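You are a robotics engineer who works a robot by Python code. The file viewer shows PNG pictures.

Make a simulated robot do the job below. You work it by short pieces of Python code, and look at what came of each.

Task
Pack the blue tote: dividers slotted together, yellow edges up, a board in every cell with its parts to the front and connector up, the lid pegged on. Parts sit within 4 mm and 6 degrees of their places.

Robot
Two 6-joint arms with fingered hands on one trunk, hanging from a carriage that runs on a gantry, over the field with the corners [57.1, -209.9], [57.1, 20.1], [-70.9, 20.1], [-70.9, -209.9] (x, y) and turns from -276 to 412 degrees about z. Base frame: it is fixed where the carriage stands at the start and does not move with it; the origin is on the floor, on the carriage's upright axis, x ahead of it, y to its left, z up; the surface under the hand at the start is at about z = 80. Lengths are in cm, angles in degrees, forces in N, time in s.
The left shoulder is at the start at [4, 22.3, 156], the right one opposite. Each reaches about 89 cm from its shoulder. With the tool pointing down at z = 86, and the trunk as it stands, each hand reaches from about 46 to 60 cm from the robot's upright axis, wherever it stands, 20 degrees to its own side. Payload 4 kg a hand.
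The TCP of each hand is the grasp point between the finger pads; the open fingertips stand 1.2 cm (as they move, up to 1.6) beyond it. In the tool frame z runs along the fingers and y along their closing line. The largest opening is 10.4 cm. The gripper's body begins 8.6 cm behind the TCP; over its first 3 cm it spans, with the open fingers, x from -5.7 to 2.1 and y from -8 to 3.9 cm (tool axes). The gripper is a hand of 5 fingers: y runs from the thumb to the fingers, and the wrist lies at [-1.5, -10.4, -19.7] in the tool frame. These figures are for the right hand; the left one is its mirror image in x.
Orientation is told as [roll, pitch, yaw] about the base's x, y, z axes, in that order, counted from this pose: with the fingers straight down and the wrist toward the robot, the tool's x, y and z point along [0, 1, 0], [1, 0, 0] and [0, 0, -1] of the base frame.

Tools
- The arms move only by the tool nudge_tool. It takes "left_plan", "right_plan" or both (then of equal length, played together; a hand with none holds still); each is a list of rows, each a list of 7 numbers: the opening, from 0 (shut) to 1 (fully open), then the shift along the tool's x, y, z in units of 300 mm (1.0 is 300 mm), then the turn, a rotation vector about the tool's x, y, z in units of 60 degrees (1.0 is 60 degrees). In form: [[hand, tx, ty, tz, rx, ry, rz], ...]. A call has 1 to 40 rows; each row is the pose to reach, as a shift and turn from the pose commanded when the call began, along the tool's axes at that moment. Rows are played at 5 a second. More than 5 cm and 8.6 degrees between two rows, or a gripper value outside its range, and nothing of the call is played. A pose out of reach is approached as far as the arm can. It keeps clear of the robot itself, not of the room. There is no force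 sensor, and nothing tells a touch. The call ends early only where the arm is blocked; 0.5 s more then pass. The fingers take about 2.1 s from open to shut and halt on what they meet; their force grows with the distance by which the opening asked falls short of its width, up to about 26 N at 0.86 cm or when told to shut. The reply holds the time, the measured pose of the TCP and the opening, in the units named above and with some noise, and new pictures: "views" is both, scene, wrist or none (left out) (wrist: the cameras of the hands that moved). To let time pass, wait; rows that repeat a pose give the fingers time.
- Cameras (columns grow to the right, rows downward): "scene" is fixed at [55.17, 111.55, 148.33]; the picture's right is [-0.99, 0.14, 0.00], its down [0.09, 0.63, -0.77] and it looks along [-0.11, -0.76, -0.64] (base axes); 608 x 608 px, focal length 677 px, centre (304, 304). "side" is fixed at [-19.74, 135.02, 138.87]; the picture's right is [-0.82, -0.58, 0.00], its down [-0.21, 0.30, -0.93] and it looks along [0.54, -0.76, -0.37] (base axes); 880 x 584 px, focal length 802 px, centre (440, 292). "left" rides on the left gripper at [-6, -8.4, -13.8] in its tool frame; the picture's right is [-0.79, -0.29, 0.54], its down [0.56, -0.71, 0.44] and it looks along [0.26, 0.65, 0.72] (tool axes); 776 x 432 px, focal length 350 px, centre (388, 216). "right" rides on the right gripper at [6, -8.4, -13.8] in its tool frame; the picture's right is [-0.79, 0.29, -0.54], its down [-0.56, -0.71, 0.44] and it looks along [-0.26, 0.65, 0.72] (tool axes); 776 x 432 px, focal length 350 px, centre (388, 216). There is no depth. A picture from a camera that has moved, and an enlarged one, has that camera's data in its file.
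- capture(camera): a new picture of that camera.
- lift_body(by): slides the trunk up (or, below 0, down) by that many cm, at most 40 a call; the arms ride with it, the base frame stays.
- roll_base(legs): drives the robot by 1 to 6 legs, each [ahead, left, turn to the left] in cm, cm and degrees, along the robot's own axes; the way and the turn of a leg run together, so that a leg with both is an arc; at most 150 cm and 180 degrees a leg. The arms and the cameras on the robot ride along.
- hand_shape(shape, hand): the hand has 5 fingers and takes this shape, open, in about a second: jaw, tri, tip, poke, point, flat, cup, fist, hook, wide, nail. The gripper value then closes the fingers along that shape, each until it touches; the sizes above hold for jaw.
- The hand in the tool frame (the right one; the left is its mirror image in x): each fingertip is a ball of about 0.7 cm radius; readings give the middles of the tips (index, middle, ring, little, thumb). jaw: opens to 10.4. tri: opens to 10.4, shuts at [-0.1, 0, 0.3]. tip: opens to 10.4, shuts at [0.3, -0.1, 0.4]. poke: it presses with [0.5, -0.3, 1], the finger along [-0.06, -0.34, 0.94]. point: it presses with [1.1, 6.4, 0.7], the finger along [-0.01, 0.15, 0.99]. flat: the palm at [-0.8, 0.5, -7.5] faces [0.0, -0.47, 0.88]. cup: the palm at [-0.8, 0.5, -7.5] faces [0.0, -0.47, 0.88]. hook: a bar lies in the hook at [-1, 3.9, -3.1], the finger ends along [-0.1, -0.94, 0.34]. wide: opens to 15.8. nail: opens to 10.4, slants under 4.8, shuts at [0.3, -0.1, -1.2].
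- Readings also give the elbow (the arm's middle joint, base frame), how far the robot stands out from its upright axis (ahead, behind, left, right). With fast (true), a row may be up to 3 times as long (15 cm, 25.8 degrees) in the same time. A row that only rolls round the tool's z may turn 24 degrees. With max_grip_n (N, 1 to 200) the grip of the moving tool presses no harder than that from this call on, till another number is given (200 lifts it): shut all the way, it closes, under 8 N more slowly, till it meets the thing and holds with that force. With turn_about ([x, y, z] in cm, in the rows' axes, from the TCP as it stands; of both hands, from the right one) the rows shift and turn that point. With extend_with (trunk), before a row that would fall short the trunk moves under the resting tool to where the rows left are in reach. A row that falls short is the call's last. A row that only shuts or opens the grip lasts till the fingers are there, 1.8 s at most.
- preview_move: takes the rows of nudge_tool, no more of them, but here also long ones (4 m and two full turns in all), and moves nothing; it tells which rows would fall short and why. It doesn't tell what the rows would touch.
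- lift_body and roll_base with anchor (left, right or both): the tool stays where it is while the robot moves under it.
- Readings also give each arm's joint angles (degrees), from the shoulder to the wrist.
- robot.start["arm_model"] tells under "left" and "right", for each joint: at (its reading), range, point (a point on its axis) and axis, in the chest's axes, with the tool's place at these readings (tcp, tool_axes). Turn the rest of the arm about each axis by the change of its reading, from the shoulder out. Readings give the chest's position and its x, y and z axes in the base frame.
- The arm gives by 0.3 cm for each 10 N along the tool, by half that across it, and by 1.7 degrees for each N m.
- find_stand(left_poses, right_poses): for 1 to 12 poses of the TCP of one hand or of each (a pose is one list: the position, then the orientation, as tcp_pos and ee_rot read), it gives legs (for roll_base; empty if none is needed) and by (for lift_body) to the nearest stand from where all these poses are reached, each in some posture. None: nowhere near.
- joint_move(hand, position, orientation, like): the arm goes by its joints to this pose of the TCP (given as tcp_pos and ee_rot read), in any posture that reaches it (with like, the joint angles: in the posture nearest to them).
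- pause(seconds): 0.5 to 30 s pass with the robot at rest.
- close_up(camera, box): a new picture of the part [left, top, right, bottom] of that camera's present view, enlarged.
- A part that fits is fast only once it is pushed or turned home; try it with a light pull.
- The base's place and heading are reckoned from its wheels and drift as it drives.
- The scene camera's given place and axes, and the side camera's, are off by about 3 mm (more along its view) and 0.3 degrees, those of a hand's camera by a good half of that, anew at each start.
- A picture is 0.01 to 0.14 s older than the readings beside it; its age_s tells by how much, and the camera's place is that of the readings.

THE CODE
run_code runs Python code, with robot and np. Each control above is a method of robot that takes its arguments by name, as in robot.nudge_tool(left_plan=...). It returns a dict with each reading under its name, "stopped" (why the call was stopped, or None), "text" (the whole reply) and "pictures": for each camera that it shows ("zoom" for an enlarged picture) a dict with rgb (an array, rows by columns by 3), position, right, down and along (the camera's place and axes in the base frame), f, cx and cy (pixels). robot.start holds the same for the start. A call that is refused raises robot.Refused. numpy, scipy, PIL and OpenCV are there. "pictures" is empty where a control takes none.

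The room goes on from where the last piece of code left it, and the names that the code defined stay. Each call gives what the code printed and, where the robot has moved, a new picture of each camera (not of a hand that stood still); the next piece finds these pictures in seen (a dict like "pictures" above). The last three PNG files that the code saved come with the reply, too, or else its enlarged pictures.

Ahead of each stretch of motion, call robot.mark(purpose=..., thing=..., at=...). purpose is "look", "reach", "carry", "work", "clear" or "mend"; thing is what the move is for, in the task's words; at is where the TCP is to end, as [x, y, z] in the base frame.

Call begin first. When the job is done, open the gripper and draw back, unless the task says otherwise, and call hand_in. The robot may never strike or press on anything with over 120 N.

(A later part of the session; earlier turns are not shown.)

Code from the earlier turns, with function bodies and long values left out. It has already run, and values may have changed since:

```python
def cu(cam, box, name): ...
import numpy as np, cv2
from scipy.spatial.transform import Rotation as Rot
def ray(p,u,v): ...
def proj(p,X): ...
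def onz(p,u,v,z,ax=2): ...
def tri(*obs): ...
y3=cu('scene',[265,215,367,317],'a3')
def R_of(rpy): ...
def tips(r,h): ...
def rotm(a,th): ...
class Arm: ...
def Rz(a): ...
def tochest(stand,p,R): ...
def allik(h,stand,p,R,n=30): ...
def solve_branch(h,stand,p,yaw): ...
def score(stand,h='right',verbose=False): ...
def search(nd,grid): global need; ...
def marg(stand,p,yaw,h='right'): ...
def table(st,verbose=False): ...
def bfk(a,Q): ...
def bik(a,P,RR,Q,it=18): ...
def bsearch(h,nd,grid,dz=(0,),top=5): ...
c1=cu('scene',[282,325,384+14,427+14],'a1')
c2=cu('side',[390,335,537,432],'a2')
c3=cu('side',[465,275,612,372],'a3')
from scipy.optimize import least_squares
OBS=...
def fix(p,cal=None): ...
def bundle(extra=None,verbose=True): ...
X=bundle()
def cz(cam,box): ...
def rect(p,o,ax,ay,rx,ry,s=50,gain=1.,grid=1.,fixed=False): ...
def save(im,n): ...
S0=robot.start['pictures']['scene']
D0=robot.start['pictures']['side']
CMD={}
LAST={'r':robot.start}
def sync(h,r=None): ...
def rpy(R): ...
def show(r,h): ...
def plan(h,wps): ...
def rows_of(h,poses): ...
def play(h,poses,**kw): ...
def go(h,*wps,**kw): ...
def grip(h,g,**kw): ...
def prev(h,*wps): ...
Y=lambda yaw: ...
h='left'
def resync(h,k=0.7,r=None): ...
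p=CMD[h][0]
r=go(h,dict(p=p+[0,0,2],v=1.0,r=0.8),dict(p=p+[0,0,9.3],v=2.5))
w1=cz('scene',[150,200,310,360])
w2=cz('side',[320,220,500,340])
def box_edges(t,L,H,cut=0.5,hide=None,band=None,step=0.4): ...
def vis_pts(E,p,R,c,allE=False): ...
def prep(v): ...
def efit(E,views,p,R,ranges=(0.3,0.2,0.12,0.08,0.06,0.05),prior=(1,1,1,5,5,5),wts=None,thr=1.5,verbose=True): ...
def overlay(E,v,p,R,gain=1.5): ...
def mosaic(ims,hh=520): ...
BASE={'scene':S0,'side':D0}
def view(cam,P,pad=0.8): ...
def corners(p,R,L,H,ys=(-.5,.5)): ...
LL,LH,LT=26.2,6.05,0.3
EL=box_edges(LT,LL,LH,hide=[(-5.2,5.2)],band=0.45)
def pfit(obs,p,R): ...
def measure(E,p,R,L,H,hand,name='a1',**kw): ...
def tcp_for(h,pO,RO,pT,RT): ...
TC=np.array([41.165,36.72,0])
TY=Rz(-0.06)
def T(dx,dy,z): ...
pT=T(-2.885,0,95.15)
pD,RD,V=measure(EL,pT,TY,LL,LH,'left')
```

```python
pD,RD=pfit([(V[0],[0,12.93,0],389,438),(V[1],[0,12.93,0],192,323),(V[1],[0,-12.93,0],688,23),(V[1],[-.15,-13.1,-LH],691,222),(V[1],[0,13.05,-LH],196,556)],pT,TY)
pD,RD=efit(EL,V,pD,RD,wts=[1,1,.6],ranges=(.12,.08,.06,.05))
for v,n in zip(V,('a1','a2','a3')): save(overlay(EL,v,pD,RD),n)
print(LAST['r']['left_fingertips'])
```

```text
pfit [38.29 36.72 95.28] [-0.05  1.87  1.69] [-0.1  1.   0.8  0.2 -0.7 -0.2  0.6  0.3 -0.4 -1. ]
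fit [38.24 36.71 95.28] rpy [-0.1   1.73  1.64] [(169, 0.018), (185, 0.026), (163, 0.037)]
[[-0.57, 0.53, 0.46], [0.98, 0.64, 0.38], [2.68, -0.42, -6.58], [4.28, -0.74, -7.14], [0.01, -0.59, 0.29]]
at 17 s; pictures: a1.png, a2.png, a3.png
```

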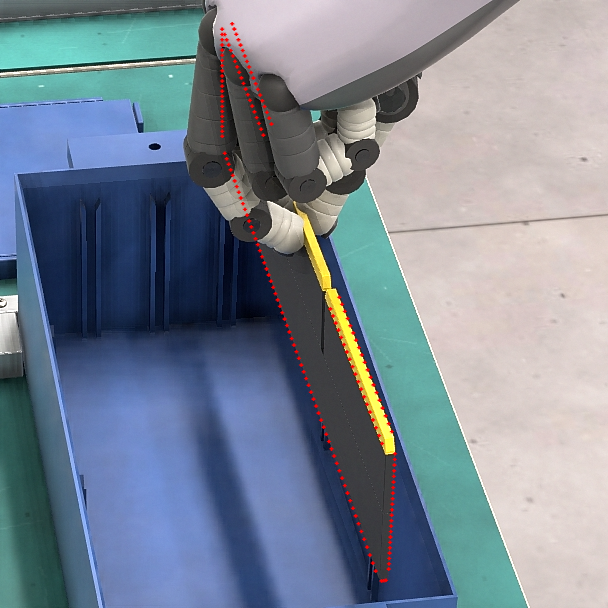

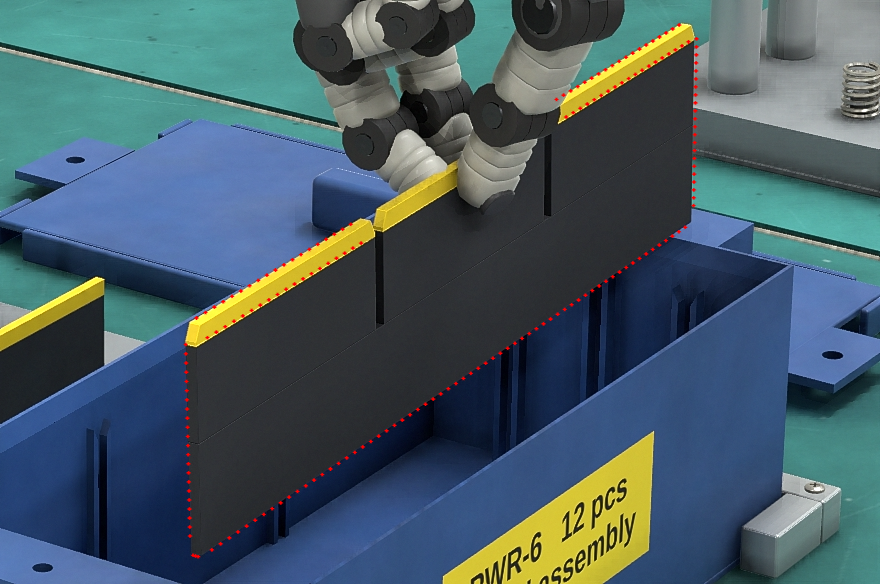

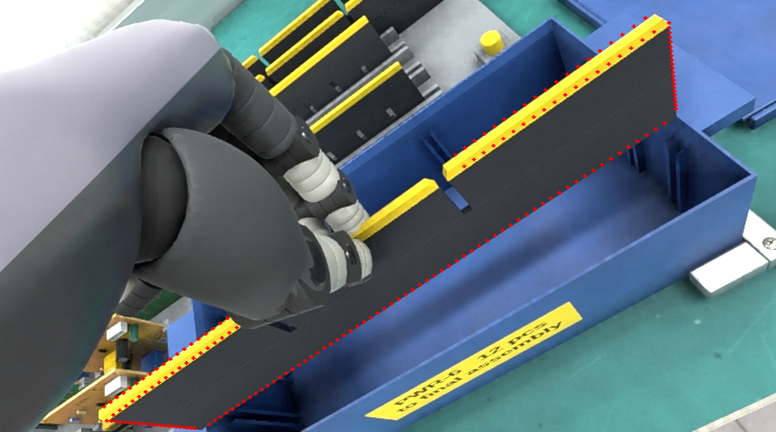

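```python
def chan(v,kind):
    k='ch_'+kind
    if k not in v:
        a=cv2.GaussianBlur(v['rgb'].astype(np.float32),(0,0),0.8);r_,g_,b_=a[...,0],a[...,1],a[...,2]
        if kind=='yel': c=np.clip((np.minimum(r_,g_*1.15)-b_*1.3)/(r_+20)*160,0,100)
        elif kind=='dark':
            mx=a.max(2);c=100*np.exp(-((mx-a.min(2))/(0.25*mx+5))**2)*np.clip((95-mx)/40,0,1)
        elif kind=='tan': c=np.clip((r_-np.maximum(b_,g_*0.9))/(r_+25)*100*np.clip(r_/110,0,1.6)*3,0,100)
        v[k]=cv2.GaussianBlur(c.astype(np.float32),(0,0),0.6)
    return v[k]
def div_samples(L,H,t,hide,cl):
    """points on the outline of the yellow strip and of the dark body: (point, tangent, a point inside, channel)"""
    ys=np.arange(-L/2+.5,L/2-.49,0.3);yt=[y for y in ys if not any(a<y<b for a,b in hide)];s=1 if cl[0]>0 else -1;u=1 if cl[1]>0 else -1;o=[]
    for y in yt:
        o.append(([-s*t/2,y,0],[0,1,0],[0,y,-.2],'yel'))
        if abs(cl[0])>t: o.append(([s*t/2,y,-.45],[0,1,0],[0,y,0],'yel'))
    for y in ys: o.append(([s*t/2,y,-H],[0,1,0],[0,y,-H+1],'dark'))
    for z in np.arange(-H+.6,-.6,0.2):
        o.append(([-s*t/2,u*L/2,z],[0,0,1],[0,u*(L/2-.5),z],'dark'));o.append(([s*t/2,-u*L/2,z],[0,0,1],[0,-u*(L/2-1.5),z],'dark'))
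    for x in(-.08,0,.08): o.append(([x,u*L/2,-.45],[1,0,0],[x,u*(L/2-.2),0],'yel'))
    return o
def cfit(samp,views,p,R,ranges=(0.6,0.4,0.25,0.15,0.1,0.07),prior=(1,1,1,5,5,5),wts=(1,1,.6),thr=6):
    p=np.array(p,float);p00,R00=p.copy(),R.copy();F=[fix(v) for v in views]
    for rg in ranges:
        D=[]
        for v,f,wt in zip(views,F,wts):
            S_=samp(R.T@(f['position']-p));pl,tl,il=[np.array([s[i] for s in S_],float) for i in range(3)];kd=np.array([s[3] for s in S_])
            W=p+pl@R.T;uv=proj(f,W);t2=proj(f,W+0.1*tl@R.T)-uv;n=np.c_[-t2[:,1],t2[:,0]]/np.linalg.norm(t2,axis=1)[:,None]
            n*=np.where(((proj(f,p+il@R.T)-uv)*n).sum(1)>0,1,-1)[:,None];tt=np.c_[n[:,1],-n[:,0]]
            sc=f['f']/np.linalg.norm(p-f['position']);k=max(rg*sc,2.5);s=np.arange(-k-1,k+1.01,0.5);Hh,Ww=v['rgb'].shape[:2]
            ok=(uv[:,0]>3)&(uv[:,0]<Ww-3)&(uv[:,1]>3)&(uv[:,1]<Hh-3);pr=np.zeros((len(pl),len(s)))
            for kind in set(kd):
                m=kd==kind
                for o in(-1.5,0,1.5):
                    S=(uv[m][:,None]+s[None,:,None]*n[m][:,None]+o*tt[m][:,None]-0.5).astype(np.float32)
                    pr[m]+=cv2.remap(chan(v,kind),S[...,0],S[...,1],cv2.INTER_LINEAR,borderMode=cv2.BORDER_REPLICATE)/3
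            g=np.maximum(pr[:,2:]-pr[:,:-2],0);ss=s[1:-1];pk=np.zeros_like(g);pk[:,1:-1]=g[:,1:-1]*((g[:,1:-1]>=g[:,2:])&(g[:,1:-1]>=g[:,:-2]))
            j=np.argmax(pk*np.exp(-0.5*(ss/(0.9*k))**2),1).clip(1,len(ss)-2);i=np.arange(len(j));a,b,c=g[i,j-1],g[i,j],g[i,j+1]
            d=ss[j]+0.25*np.clip((a-c)/np.minimum(a-2*b+c,-1e-6),-1,1);ok&=pk[i,j]>thr
            v['pts']=pl;D.append((f,pl[ok],n[ok],(uv+d[:,None]*n)[ok],sc,wt*np.minimum(1,b[ok]/15)))
        def res(x,raw=False):
            RR=Rot.from_rotvec(np.radians(x[3:])).as_matrix()@R;pp=p+x[:3]
            o=[((np.atleast_2d(proj(f,pp+pl@RR.T))-m)*n).sum(1)/sc*(1 if raw else w/0.03) for f,pl,n,m,sc,w in D if len(pl)]
            return o if raw else np.concatenate(o+[np.r_[pp-p00,np.degrees(Rot.from_matrix(RR@R00.T).as_rotvec())]/prior])
        x=least_squares(res,np.zeros(6),loss='cauchy',f_scale=max(1,rg/0.08)).x;raw=res(x,True)
        p=p+x[:3];R=Rot.from_rotvec(np.radians(x[3:])).as_matrix()@R
    print('fit',p,'rpy',Rot.from_matrix(R).as_euler('xyz',degrees=True),[(len(o),round(float(np.median(np.abs(o))),3)) for o in raw])
    return p,R
def ov(v,p,R,gain=1.5):
    im=np.clip(v['rgb']*gain,0,255).astype(np.uint8).copy()
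    for u in proj(fix(v),p+v['pts']@R.T):
        if abs(u).max()<5000: cv2.circle(im,(int((u[0]-.5)*16),int((u[1]-.5)*16)),18,(255,0,0),-1,cv2.LINE_AA,4)
    return im
sampL=lambda cl:div_samples(LL,LH,LT,[(-5,-3.9),(-2,2),(3.9,5)],cl)
def measure(samp,p,R,L,H,hand,**kw):
    V=[view(c,corners(p,R,L,H)) for c in('scene','side',hand)]
    p,R=cfit(samp,V,p,R,**kw);save(mosaic([ov(v,p,R) for v in V[:2]],584),'a1');save(ov(V[2],p,R),'a2')
    return p,R,V
pD,RD=cfit(sampL,V,pT,TY)
if abs(pD[1]-36.72)<0.1 and abs(pD[0]-38.28)<0.08:
    pT=T(-2.885,0,93.9)
    w=tcp_for(h,pD,RD,pT,TY)
    go(h,dict(w,v=0.6))
    pD,RD,V=measure(sampL,pT,TY,LL,LH,'left');print(pT,LAST['r']['left_fingertips'])
```

```text
fit [38.18 36.63 95.32] rpy [-0.31  1.17  1.42] [(138, 0.025), (225, 0.02), (212, 0.027)]
at 17 s; pictures: none, as the robot has not moved
```

```python
def big(v,p,R,box,s=3,gain=1.8):
    x0,y0,x1,y1=box;im=cv2.resize(np.clip(v['rgb'][y0:y1,x0:x1]*gain,0,255).astype(np.uint8),None,fx=s,fy=s,interpolation=cv2.INTER_CUBIC)
    for u in (proj(fix(v),p+v['pts']@R.T)-[x0,y0])*s: cv2.circle(im,(int(u[0]),int(u[1])),1,(255,0,0),-1)
    return im
save(mosaic([big(V[0],pD,RD,(300,280,420,600),3),big(V[1],pD,RD,(160,260,300,580),3),big(V[1],pD,RD,(590,0,720,300),3)],900),'a1')
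save(ov(V[2],pD,RD),'a2')
save(mosaic([np.repeat(chan(V[i],k)[...,None]*2.5,3,2).astype(np.uint8) for i in(0,1) for k in('dark','yel')],380),'a3')
```

```text
at 17 s; pictures: a1.png, a2.png, a3.png
```

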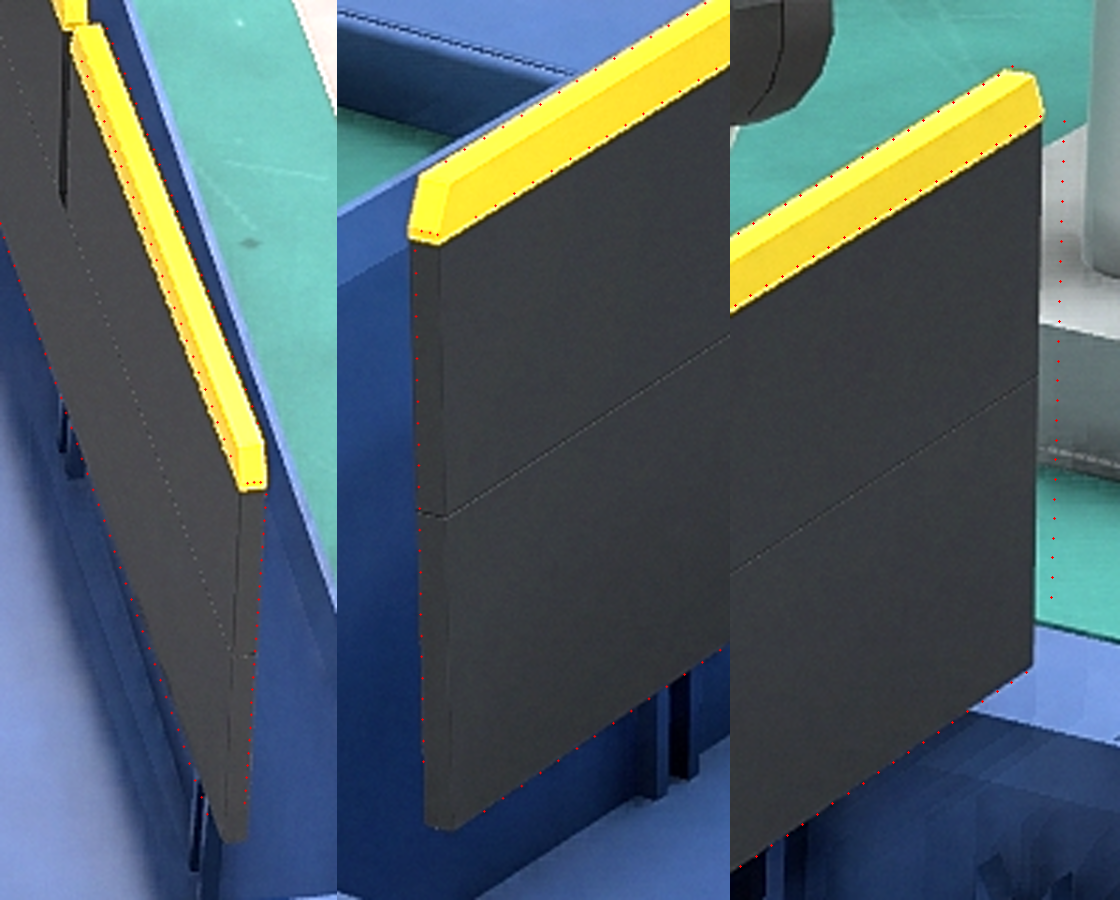

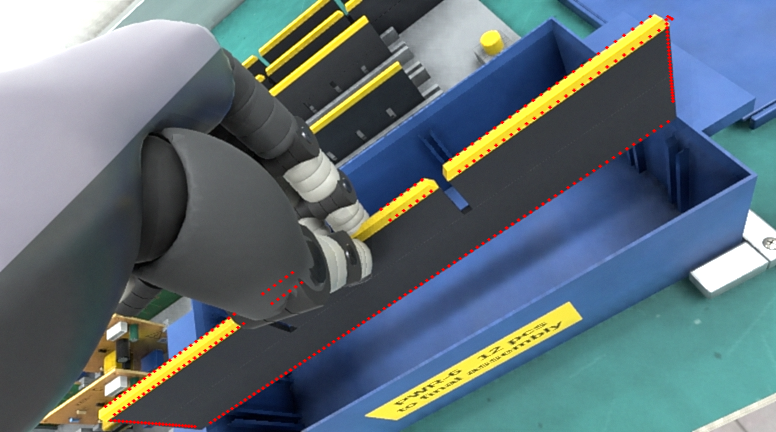

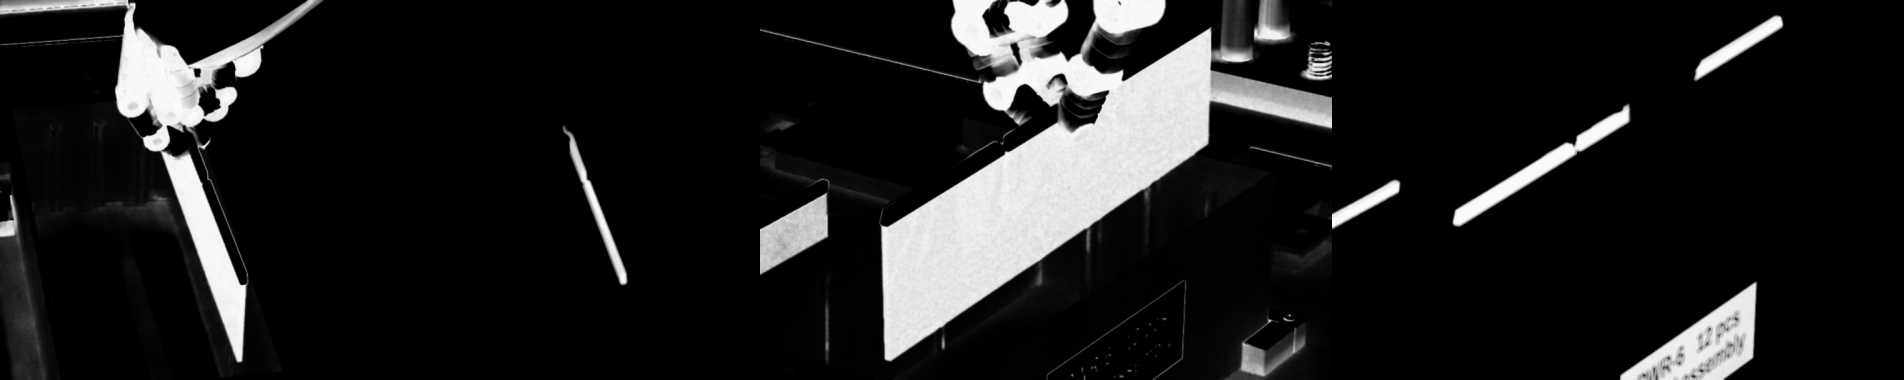

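```python
BAND=0.5
def div_samples(L,H,t,hide,cl):
    ys=np.arange(-L/2+.5,L/2-.49,0.3);yt=[y for y in ys if not any(a<y<b for a,b in hide)];s=1 if cl[0]>0 else -1;u=1 if cl[1]>0 else -1;o=[]
    for y in yt:
        o.append(([-s*t/2,y,0],[0,1,0],[0,y,-.2],'yel'))
        if abs(cl[0])>t: o.append(([s*t/2,y,-BAND],[0,1,0],[0,y,0],'yel'))
    for y in ys: o.append(([s*t/2,y,-H],[0,1,0],[0,y,-H+1],'dark'))
    for z in np.arange(-H+.6,-.6,0.15):
        if abs(cl[1])>L/2: o.append(([-s*t/2,u*L/2,z],[0,0,1],[0,u*(L/2-.5),z],'dark'))
        else: o.append(([s*t/2,u*L/2,z],[0,0,1],[0,u*(L/2-1.5),z],'dark'))
        o.append(([s*t/2,-u*L/2,z],[0,0,1],[0,-u*(L/2-1.5),z],'dark'))
    if abs(cl[1])>L/2:
        for x in np.linspace(-.08,.08,6): o.append(([x,u*L/2,-BAND],[1,0,0],[x,u*(L/2-.2),0],'yel'))
    return o
for LL in (26.0,26.1,26.2):
    for wl in (0.01,0.3):
        print(LL,wl,end=' ');p_,R_=cfit(sampL,V,pT,TY,wts=(1,1,wl))
LL=26.1
pD,RD=cfit(sampL,V,pT,TY,wts=(1,1,.1))
save(mosaic([big(V[0],pD,RD,(300,280,420,600),3),big(V[1],pD,RD,(160,260,300,580),3),big(V[1],pD,RD,(590,0,720,300),3)],900),'a1')
save(ov(V[2],pD,RD),'a2')
```

```text
26.0 0.01 fit [38.22 36.77 95.3 ] rpy [-0.22  1.42  1.59] [(166, 0.024), (263, 0.023), (218, 0.036)]
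26.0 0.3 fit [38.21 36.76 95.3 ] rpy [-0.22  1.41  1.56] [(165, 0.022), (264, 0.028), (226, 0.032)]
26.1 0.01 fit [38.24 36.71 95.28] rpy [-0.11  1.31  1.69] [(167, 0.054), (264, 0.021), (219, 0.031)]
26.1 0.3 fit [38.22 36.73 95.29] rpy [-0.18  1.46  1.63] [(166, 0.028), (264, 0.028), (221, 0.018)]
26.2 0.01 fit [38.25 36.67 95.26] rpy [-0.01  1.14  1.8 ] [(171, 0.058), (267, 0.018), (215, 0.042)]
26.2 0.3 fit [38.25 36.69 95.26] rpy [-0.03  1.25  1.79] [(171, 0.058), (267, 0.023), (221, 0.034)]
fit [38.23 36.72 95.28] rpy [-0.12  1.35  1.68] [(167, 0.047), (264, 0.024), (219, 0.029)]
at 17 s; pictures: a1.png, a2.png
```

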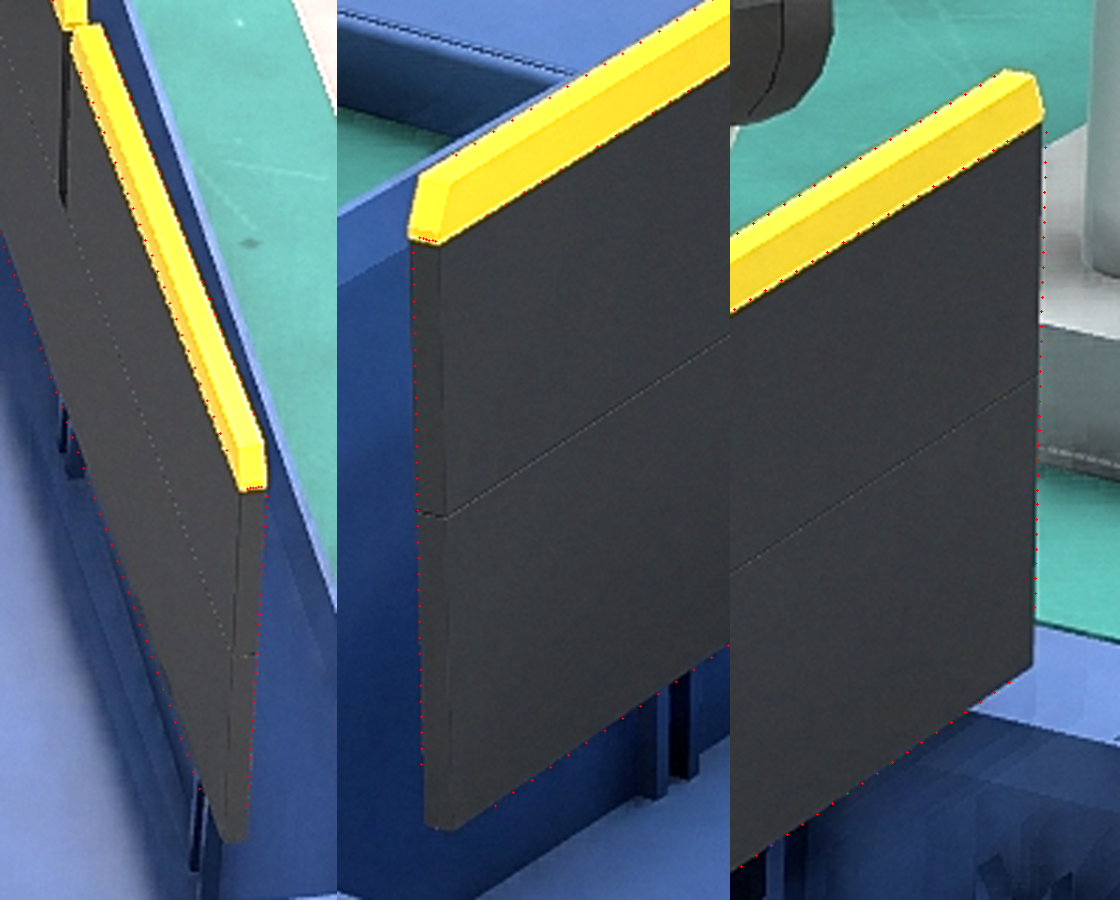

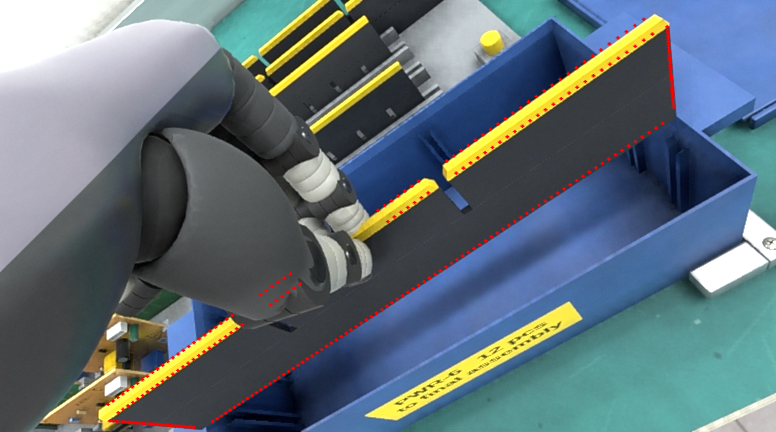

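```python
LL,LH=26.05,6.0
pD,RD=cfit(sampL,V,pT,TY,wts=(1,1,.25))
pT=T(-2.885,0,93.85)
go(h,dict(tcp_for(h,pD,RD,pT,TY),v=0.7))
pD,RD,V=measure(sampL,pT,TY,LL,LH,'left',wts=(1,1,.25));print(pT,LAST['r']['left_fingertips'])
def ends(p,R,L,H): print('bottom ends',p+R@[0,-L/2,-H],p+R@[0,L/2,-H])
ends(pD,RD,LL,LH)
```

```text
fit [38.23 36.74 95.27] rpy [-0.14  1.6   1.62] [(166, 0.02), (264, 0.016), (230, 0.034)]
t 18.0 stopped None pos [38.24, 36.64, 93.58] rot [-0.5, -3.2, -3.9] gap 0.0 chest 141.0 | cmd [38.32 36.69 93.64] [-0.43 -3.27 -3.82] q [-23.2, 30.4, 0.0, 120.7, 19.4, -54.4, 13.7]
fit [38.31 36.74 93.88] rpy [0.18 0.17 0.1 ] [(173, 0.019), (263, 0.015), (261, 0.055)]
[38.28 36.72 93.85] [[-0.57, 0.53, 0.46], [0.98, 0.64, 0.38], [2.68, -0.52, -6.59], [4.28, -0.74, -7.14], [0.01, -0.59, 0.29]]
bottom ends [38.32 23.74 87.84] [38.27 49.79 87.92]
at 18 s; pictures: scene, left, side, a1.png, a2.png
```

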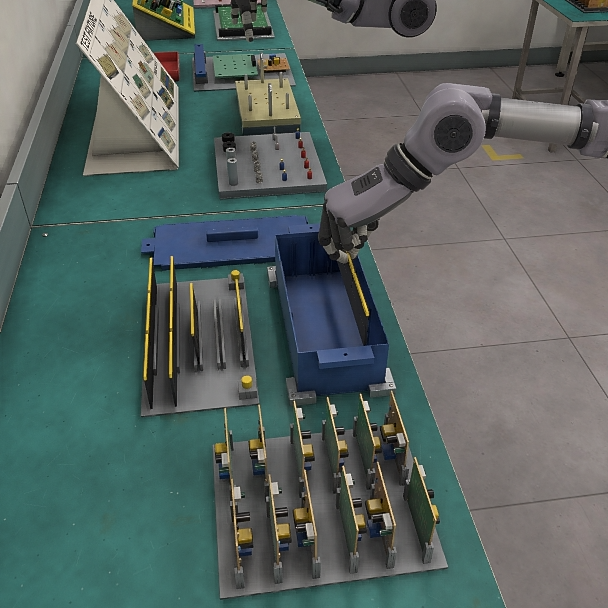

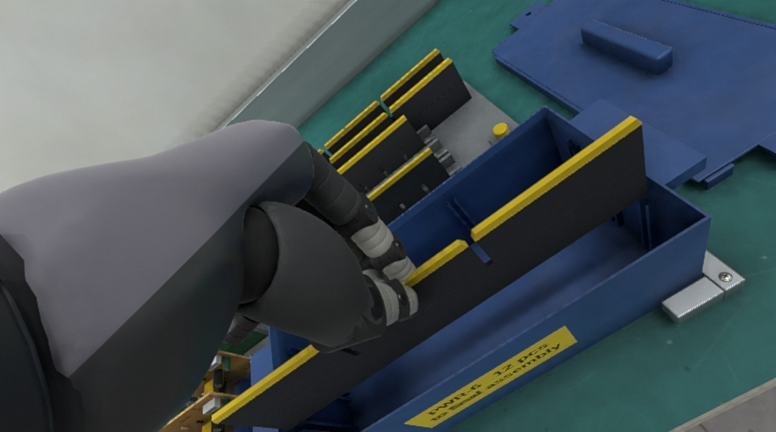

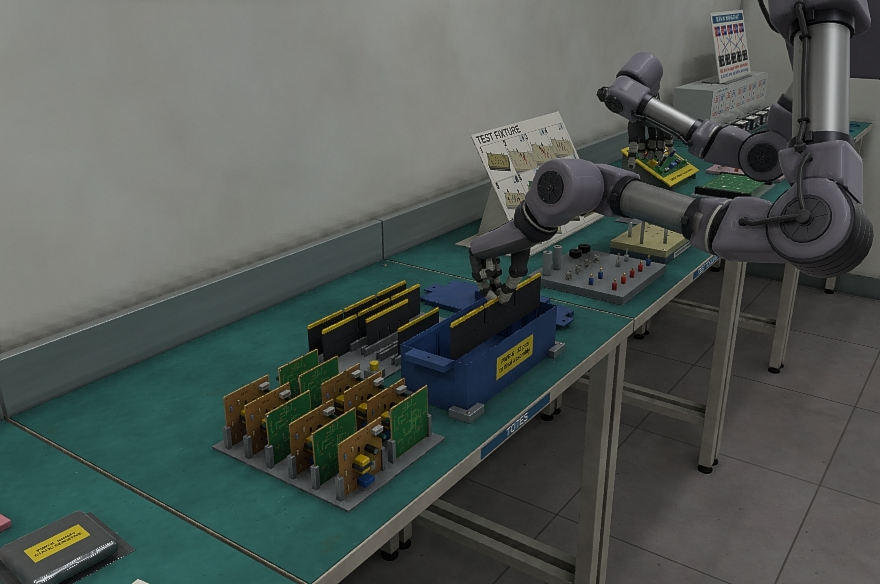

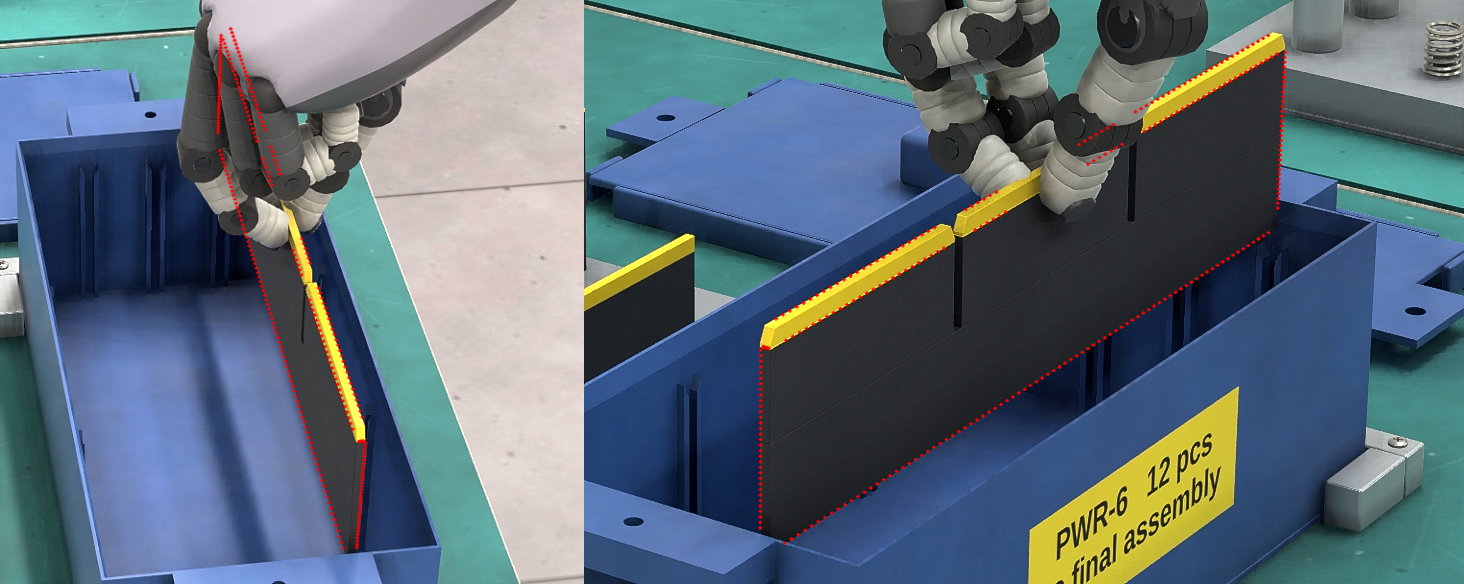

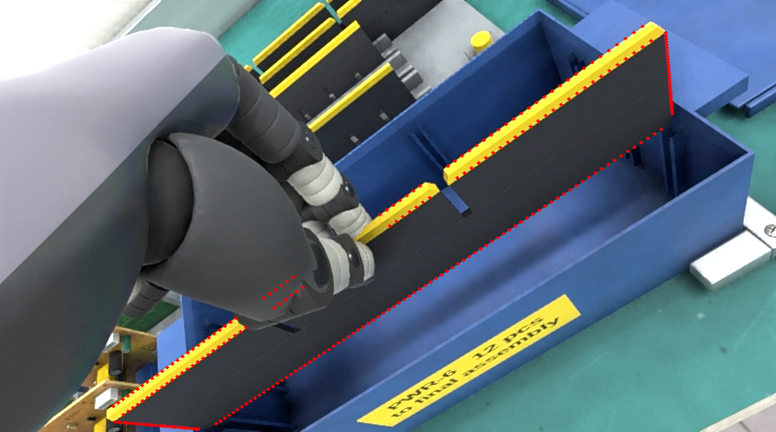

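```python
pT=T(-2.885,0,91.5)
go(h,dict(tcp_for(h,pD,RD,pT,TY),v=0.7))
pD,RD,V=measure(sampL,pT,TY,LL,LH,'left',wts=(1,1,.25),ranges=(.3,.15,.1,.07));ends(pD,RD,LL,LH)
```

```text
t 19.3 stopped None pos [38.25, 36.56, 91.33] rot [-0.5, -3.2, -3.9] gap 0.0 chest 141.0 | cmd [38.29 36.67 91.26] [-0.6  -3.45 -3.97] q [-22.6, 27.5, 0.0, 116.9, 18.9, -51.8, 10.4]
fit [38.32 36.74 91.43] rpy [0.26 0.97 0.24] [(149, 0.013), (165, 0.018), (70, 0.069)]
bottom ends [38.27 23.74 85.37] [38.16 49.79 85.49]
at 19 s; pictures: scene, left, side, a1.png, a2.png
```

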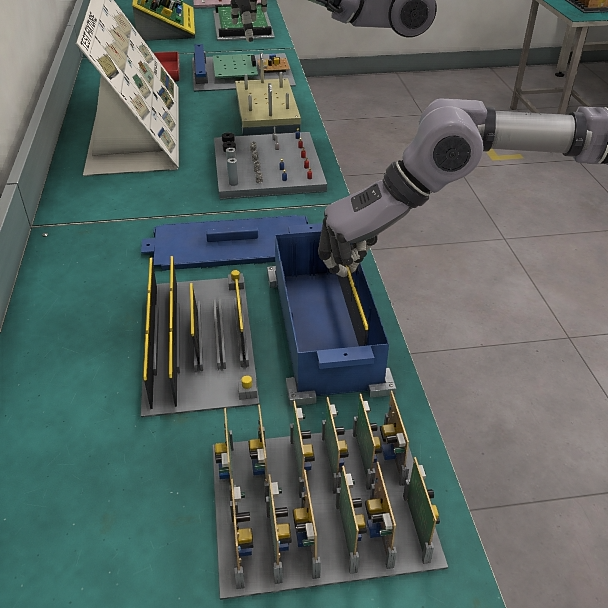

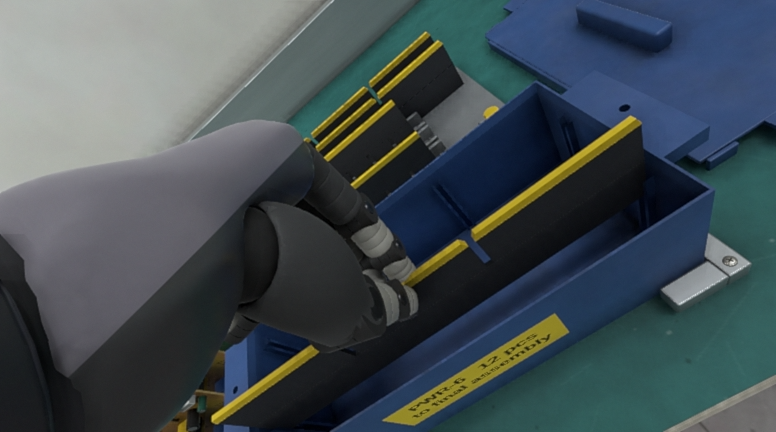

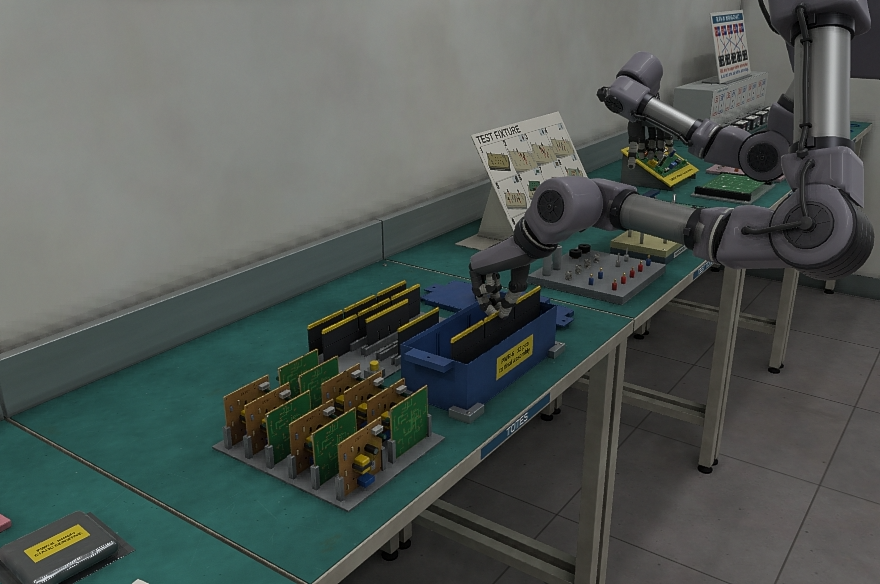

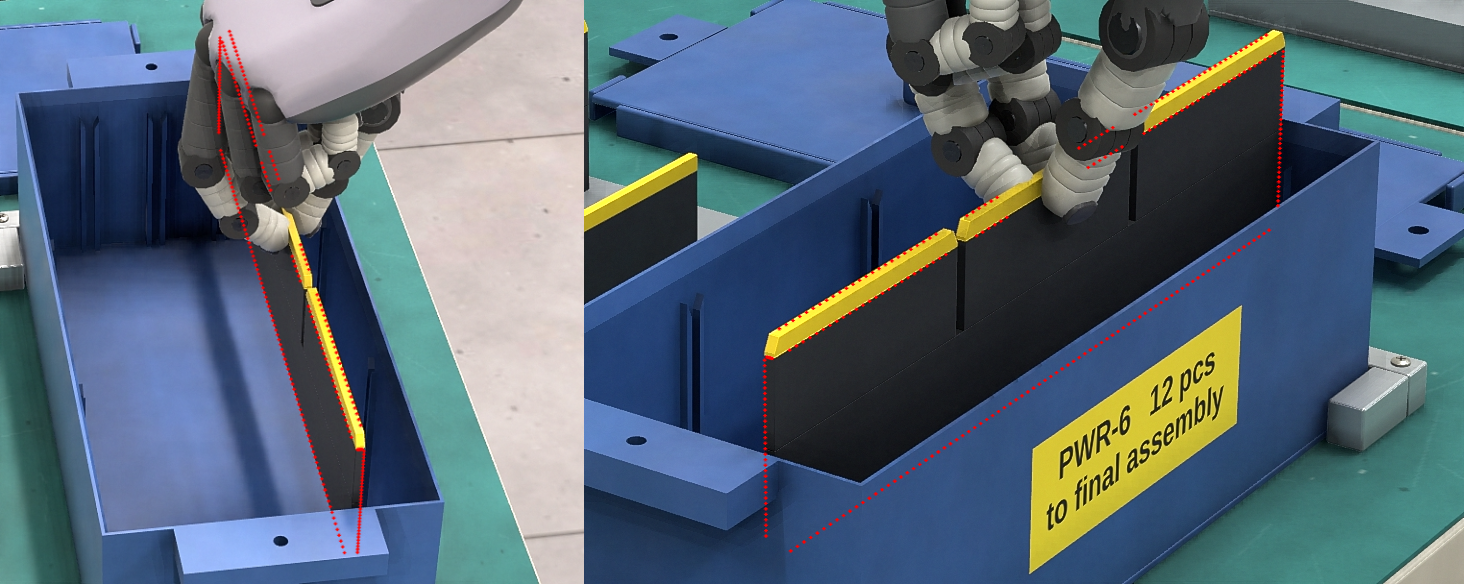

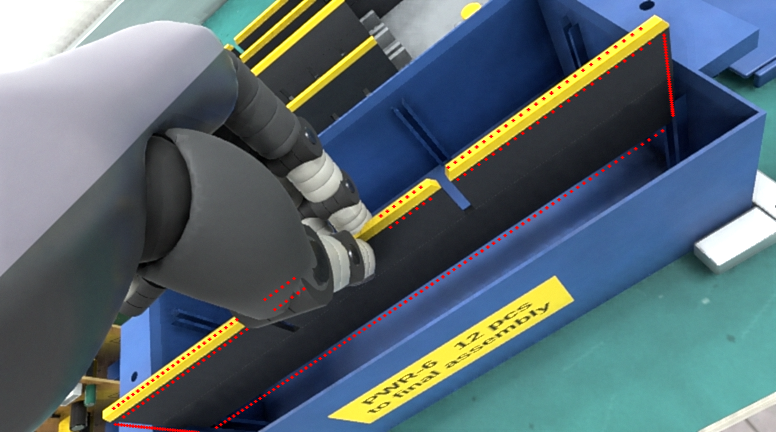

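```python
p=CMD[h][0]
r=go(h,dict(p=p+[0,0,-5.15],v=1.2))
w1=view('scene',corners(T(-2.885,0,86.33),TY,LL,LH));w2=view('side',corners(T(-2.885,0,86.33),TY,LL,LH))
robot.mark(purpose='clear',thing='long divider',at=(CMD[h][0]+[0,0,6]).tolist())
r=grip(h,0.075);print(r['left_fingertips'])
save(mosaic([w1['rgb'],w2['rgb']],584),'a1')
```

```text
t 21.0 stopped None pos [38.25, 36.61, 86.2] rot [-0.5, -3.6, -3.9] gap 0.0 chest 141.0 | cmd [38.29 36.67 86.11] [-0.6  -3.45 -3.97] q [-20.8, 22.3, 0.0, 107.8, 18.8, -45.2, 3.8]
t 22.2 stopped None pos [38.4, 36.61, 86.4] rot [-0.6, -3.4, -3.9] gap 0.57 chest 141.0 | cmd [38.29 36.67 86.11] [-0.6  -3.45 -3.97] q [-20.6, 22.2, 0.0, 107.8, 18.8, -45.6, 3.8]
[[-0.61, 1.06, 0.43], [1.01, 0.85, 0.43], [2.71, -0.42, -6.58], [4.28, -0.74, -7.14], [-0.03, -1.04, 0.34]]
at 22 s; pictures: scene, left, side, a1.png
```

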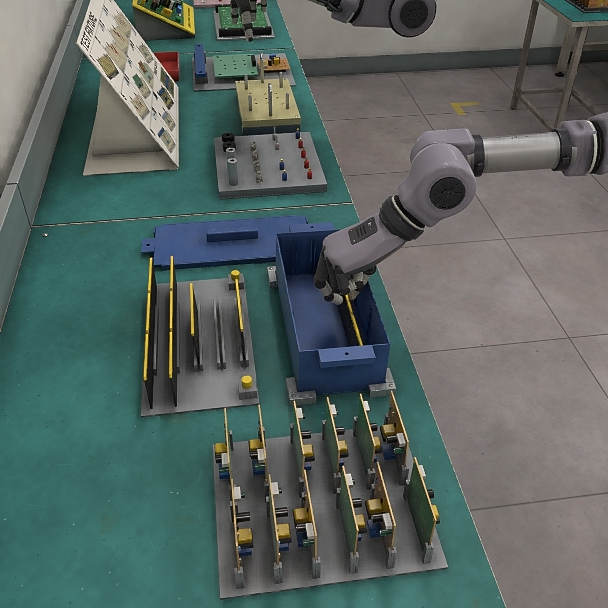

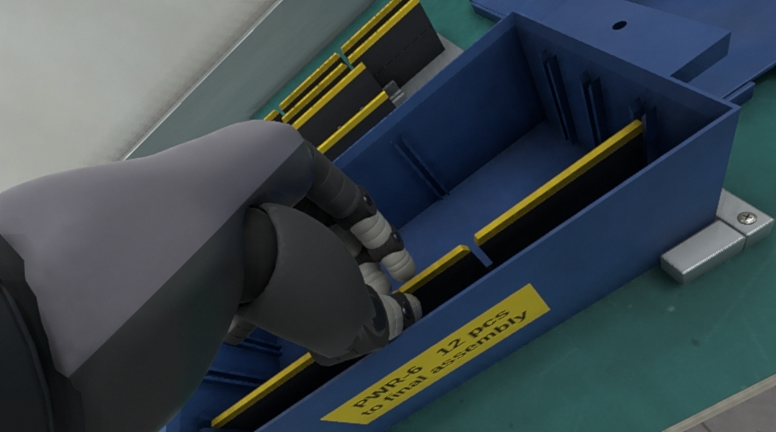

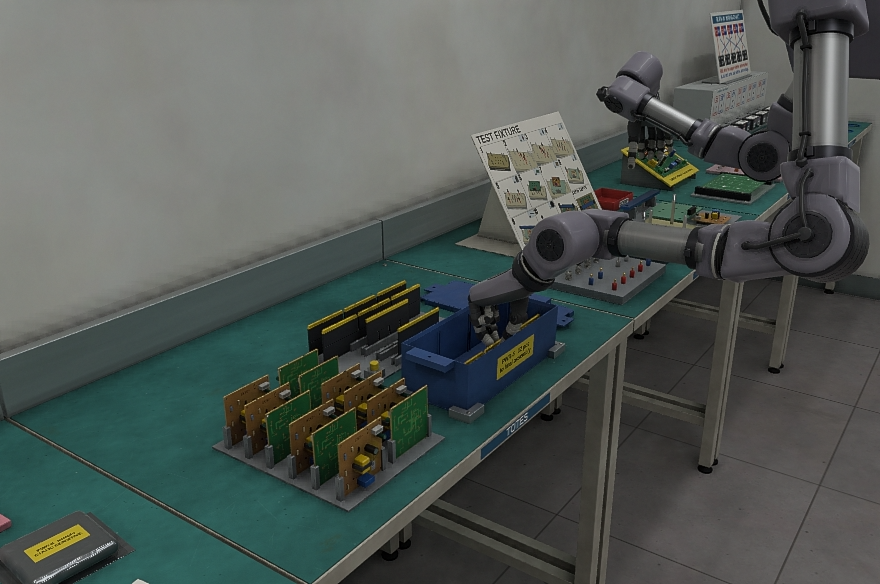

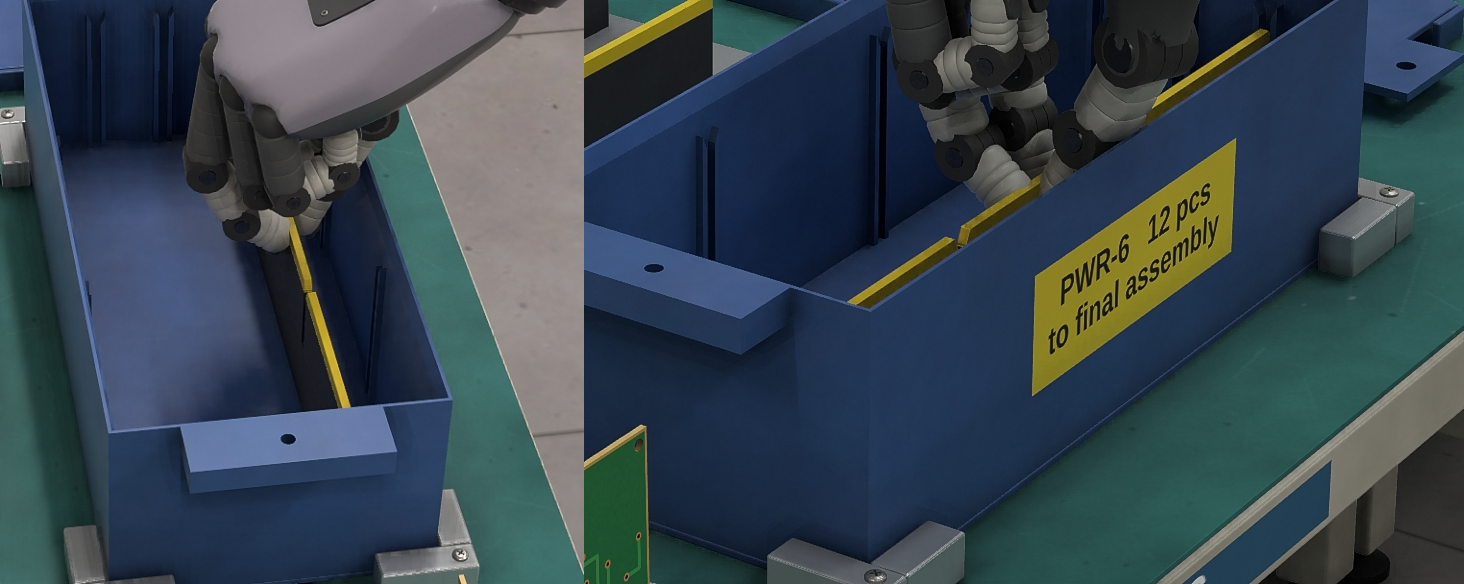

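```python
p,R=CMD[h]
robot.mark(purpose='reach',thing='long divider',at=[66.58,36.65,86.2])
RG=R_of([0,-2.5,-3.5])
go(h,dict(p=p+[0.3,0,4.8],v=2,r=1.5),dict(p=[66.58,36.7,91.0],R=RG,g=0.12,v=4,r=2),dict(p=[66.58,36.7,88.3],v=2))
def tote_samples():
    E=[];W,L=11.86,26.94
    return W,L
def tote_check():
    a=cz('scene',[265,215,367,317]);b=cz('scene',[282,325,398,441]);c=cz('side',[390,335,537,432]);d=cz('side',[465,275,612,372]);out={}
    for new,old,names in ((a,y3,['rim_hl','rim_ll','hole_l','ear_hl','ear_ll']),(b,c1,['rim_lh','rim_hh','hole_h','ear_hh','ear_lh','screw_lh']),(c,c2,['rim_lh','rim_hh','hole_h','ear_lh','screw_lh']),(d,c3,['rim_ll','hole_l','ear_ll','screw_ll'])):
        for n in names:
            u,v=[(u,v) for p,u,v in OBS[n] if p is old][0];u0,v0=int(u),int(v);k=12;m=14
            t=old['rgb'][v0-k:v0+k,u0-k:u0+k];s=new['rgb'][max(v0-k-m,0):v0+k+m,u0-k-m:u0+k+m]
            cc=cv2.matchTemplate(s,t,cv2.TM_CCOEFF_NORMED);j,i=np.unravel_index(cc.argmax(),cc.shape)
            if cc.max()<0.8 or not(0<i<cc.shape[1]-1 and 0<j<cc.shape[0]-1): continue
            du=i-m+0.5*(cc[j,i-1]-cc[j,i+1])/(cc[j,i-1]-2*cc[j,i]+cc[j,i+1]);dv=j-m+0.5*(cc[j-1,i]-cc[j+1,i])/(cc[j-1,i]-2*cc[j,i]+cc[j+1,i])
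            out.setdefault(n,[]).append((fix(old),u,v,du,dv))
    C0=np.array([41.165,36.72,0])
    def res(x):
        r=[]
        for n,ob in out.items():
            if n.startswith('screw'): continue
            P=C0+[x[0],x[1],0]+Rz(x[2])@(X[n]-C0)
            for f,u,v,du,dv in ob: r+=list(proj(f,P)-proj(f,X[n])-[du,dv])
        return r
    s=least_squares(res,np.zeros(3),loss='soft_l1');global TC,TY
    TC=C0+[s.x[0],s.x[1],0];TY=Rz(-0.06+s.x[2]);print('tote shift',np.round(s.x,3),'n',len(s.fun)//2,'rms px',round(float(np.std(s.fun)),2))
    return a,b,c,d
q_=tote_check();save(mosaic([q_[0]['rgb'],q_[1]['rgb']],608),'a1')
```

```text
t 25.0 stopped None pos [66.46, 36.64, 88.33] rot [0.0, -2.6, -3.7] gap 1.17 chest 141.0 | cmd [66.58 36.7  88.3 ] [ 0.  -2.5 -3.5] q [35.4, 10.4, 0.0, 47.4, 18.3, -44.6, -15.3]
tote shift [-0. -0.  0.] n 15 rms px 0.02
at 25 s; pictures: scene, left, side, a1.png
```

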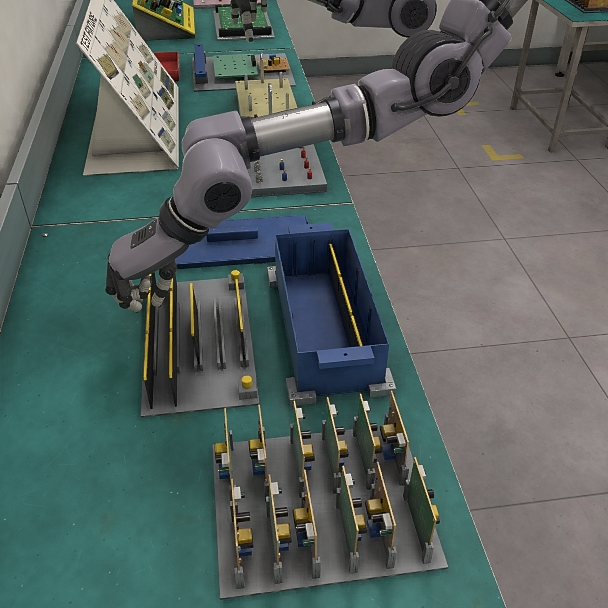

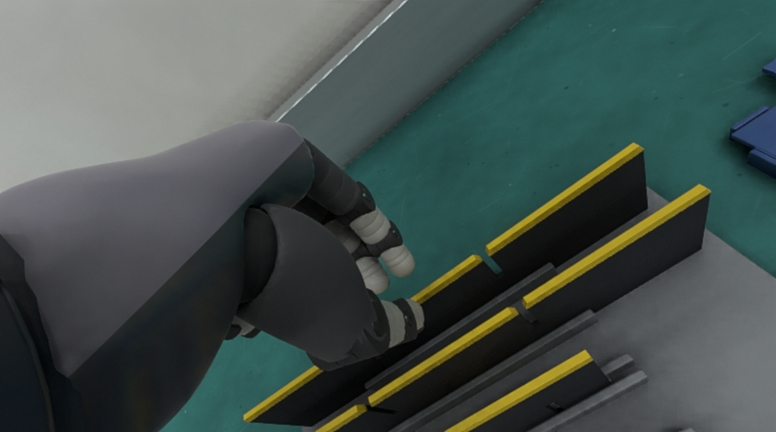

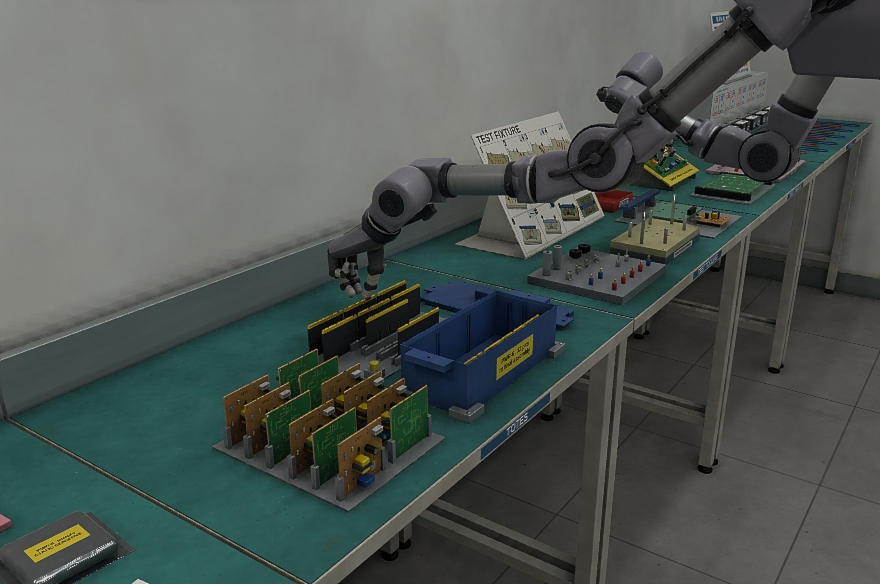

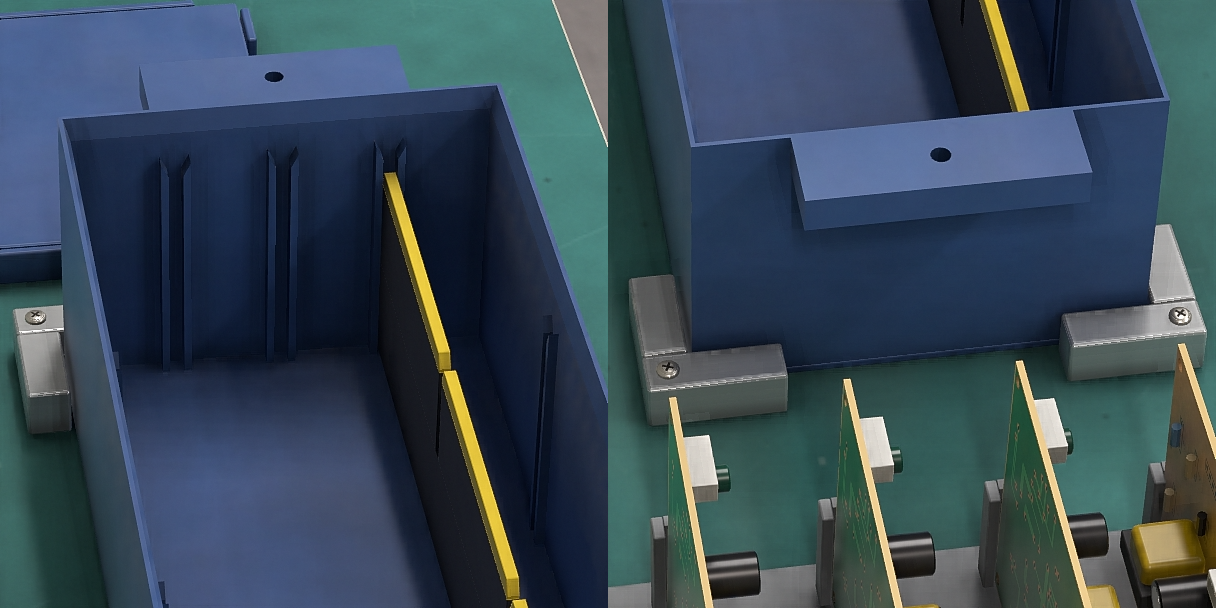

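```python
resync(h)
go(h,dict(p=[66.58,36.68,86.25],R=RG,v=1.2))
r=grip(h,0.0);print(r['left_fingertips'])
pO,RO=np.array([66.58,36.76,86.38]),np.eye(3)
robot.mark(purpose='carry',thing='long divider',at=[41.17,36.65,86.2])
pT=T(0,0,95.5);w=tcp_for(h,pO,RO,pT,TY);p=CMD[h][0]
r=go(h,dict(p=p+[0,0,2],v=1.0,r=0.8),dict(p=p+[0,0,9.8],v=2.5,r=2.0),dict(w,v=3.5));print(r['left_fingertips'])
pD,RD,V=measure(sampL,pT,TY,LL,LH,'left',wts=(1,1,.25),ranges=(.9,.6,.4,.25,.15,.1,.07));ends(pD,RD,LL,LH)
```

```text
t 26.1 stopped None pos [66.78, 36.62, 86.43] rot [0.0, -2.7, -3.7] gap 1.17 chest 141.0 | cmd [66.58 36.68 86.25] [ 0.  -2.5 -3.5] q [38.2, 10.1, 0.0, 39.1, 19.8, -39.3, -18.1]
t 27.4 stopped None pos [66.75, 36.59, 86.39] rot [0.0, -2.7, -3.6] gap 0.02 chest 141.0 | cmd [66.58 36.68 86.25] [ 0.  -2.5 -3.5] q [38.1, 10.1, 0.0, 39.2, 19.8, -39.3, -18.1]
[[-0.6, 0.55, 0.38], [1.02, 0.47, 0.25], [2.63, -0.65, -6.0], [4.22, -0.89, -6.46], [-0.01, -0.69, 0.17]]
t 30.6 stopped None pos [41.27, 36.47, 95.67] rot [0.1, -2.8, -3.6] gap 0.02 chest 141.0 | cmd [41.16 36.64 95.37] [ 0.   -2.5  -3.56] q [-16.6, 28.7, 0.0, 120.2, 20.1, -61.2, 11.9]
[[-0.6, 0.55, 0.38], [1.02, 0.47, 0.25], [2.68, -0.4, -6.61], [4.34, -0.7, -7.08], [-0.01, -0.69, 0.17]]
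fit [41.22 36.63 95.84] rpy [ 2.47  3.23 -0.19] [(149, 0.014), (262, 0.015), (197, 0.049)]
bottom ends [40.81 23.88 89.3 ] [40.96 49.91 90.42]
at 31 s; pictures: scene, left, side, a1.png, a2.png
```

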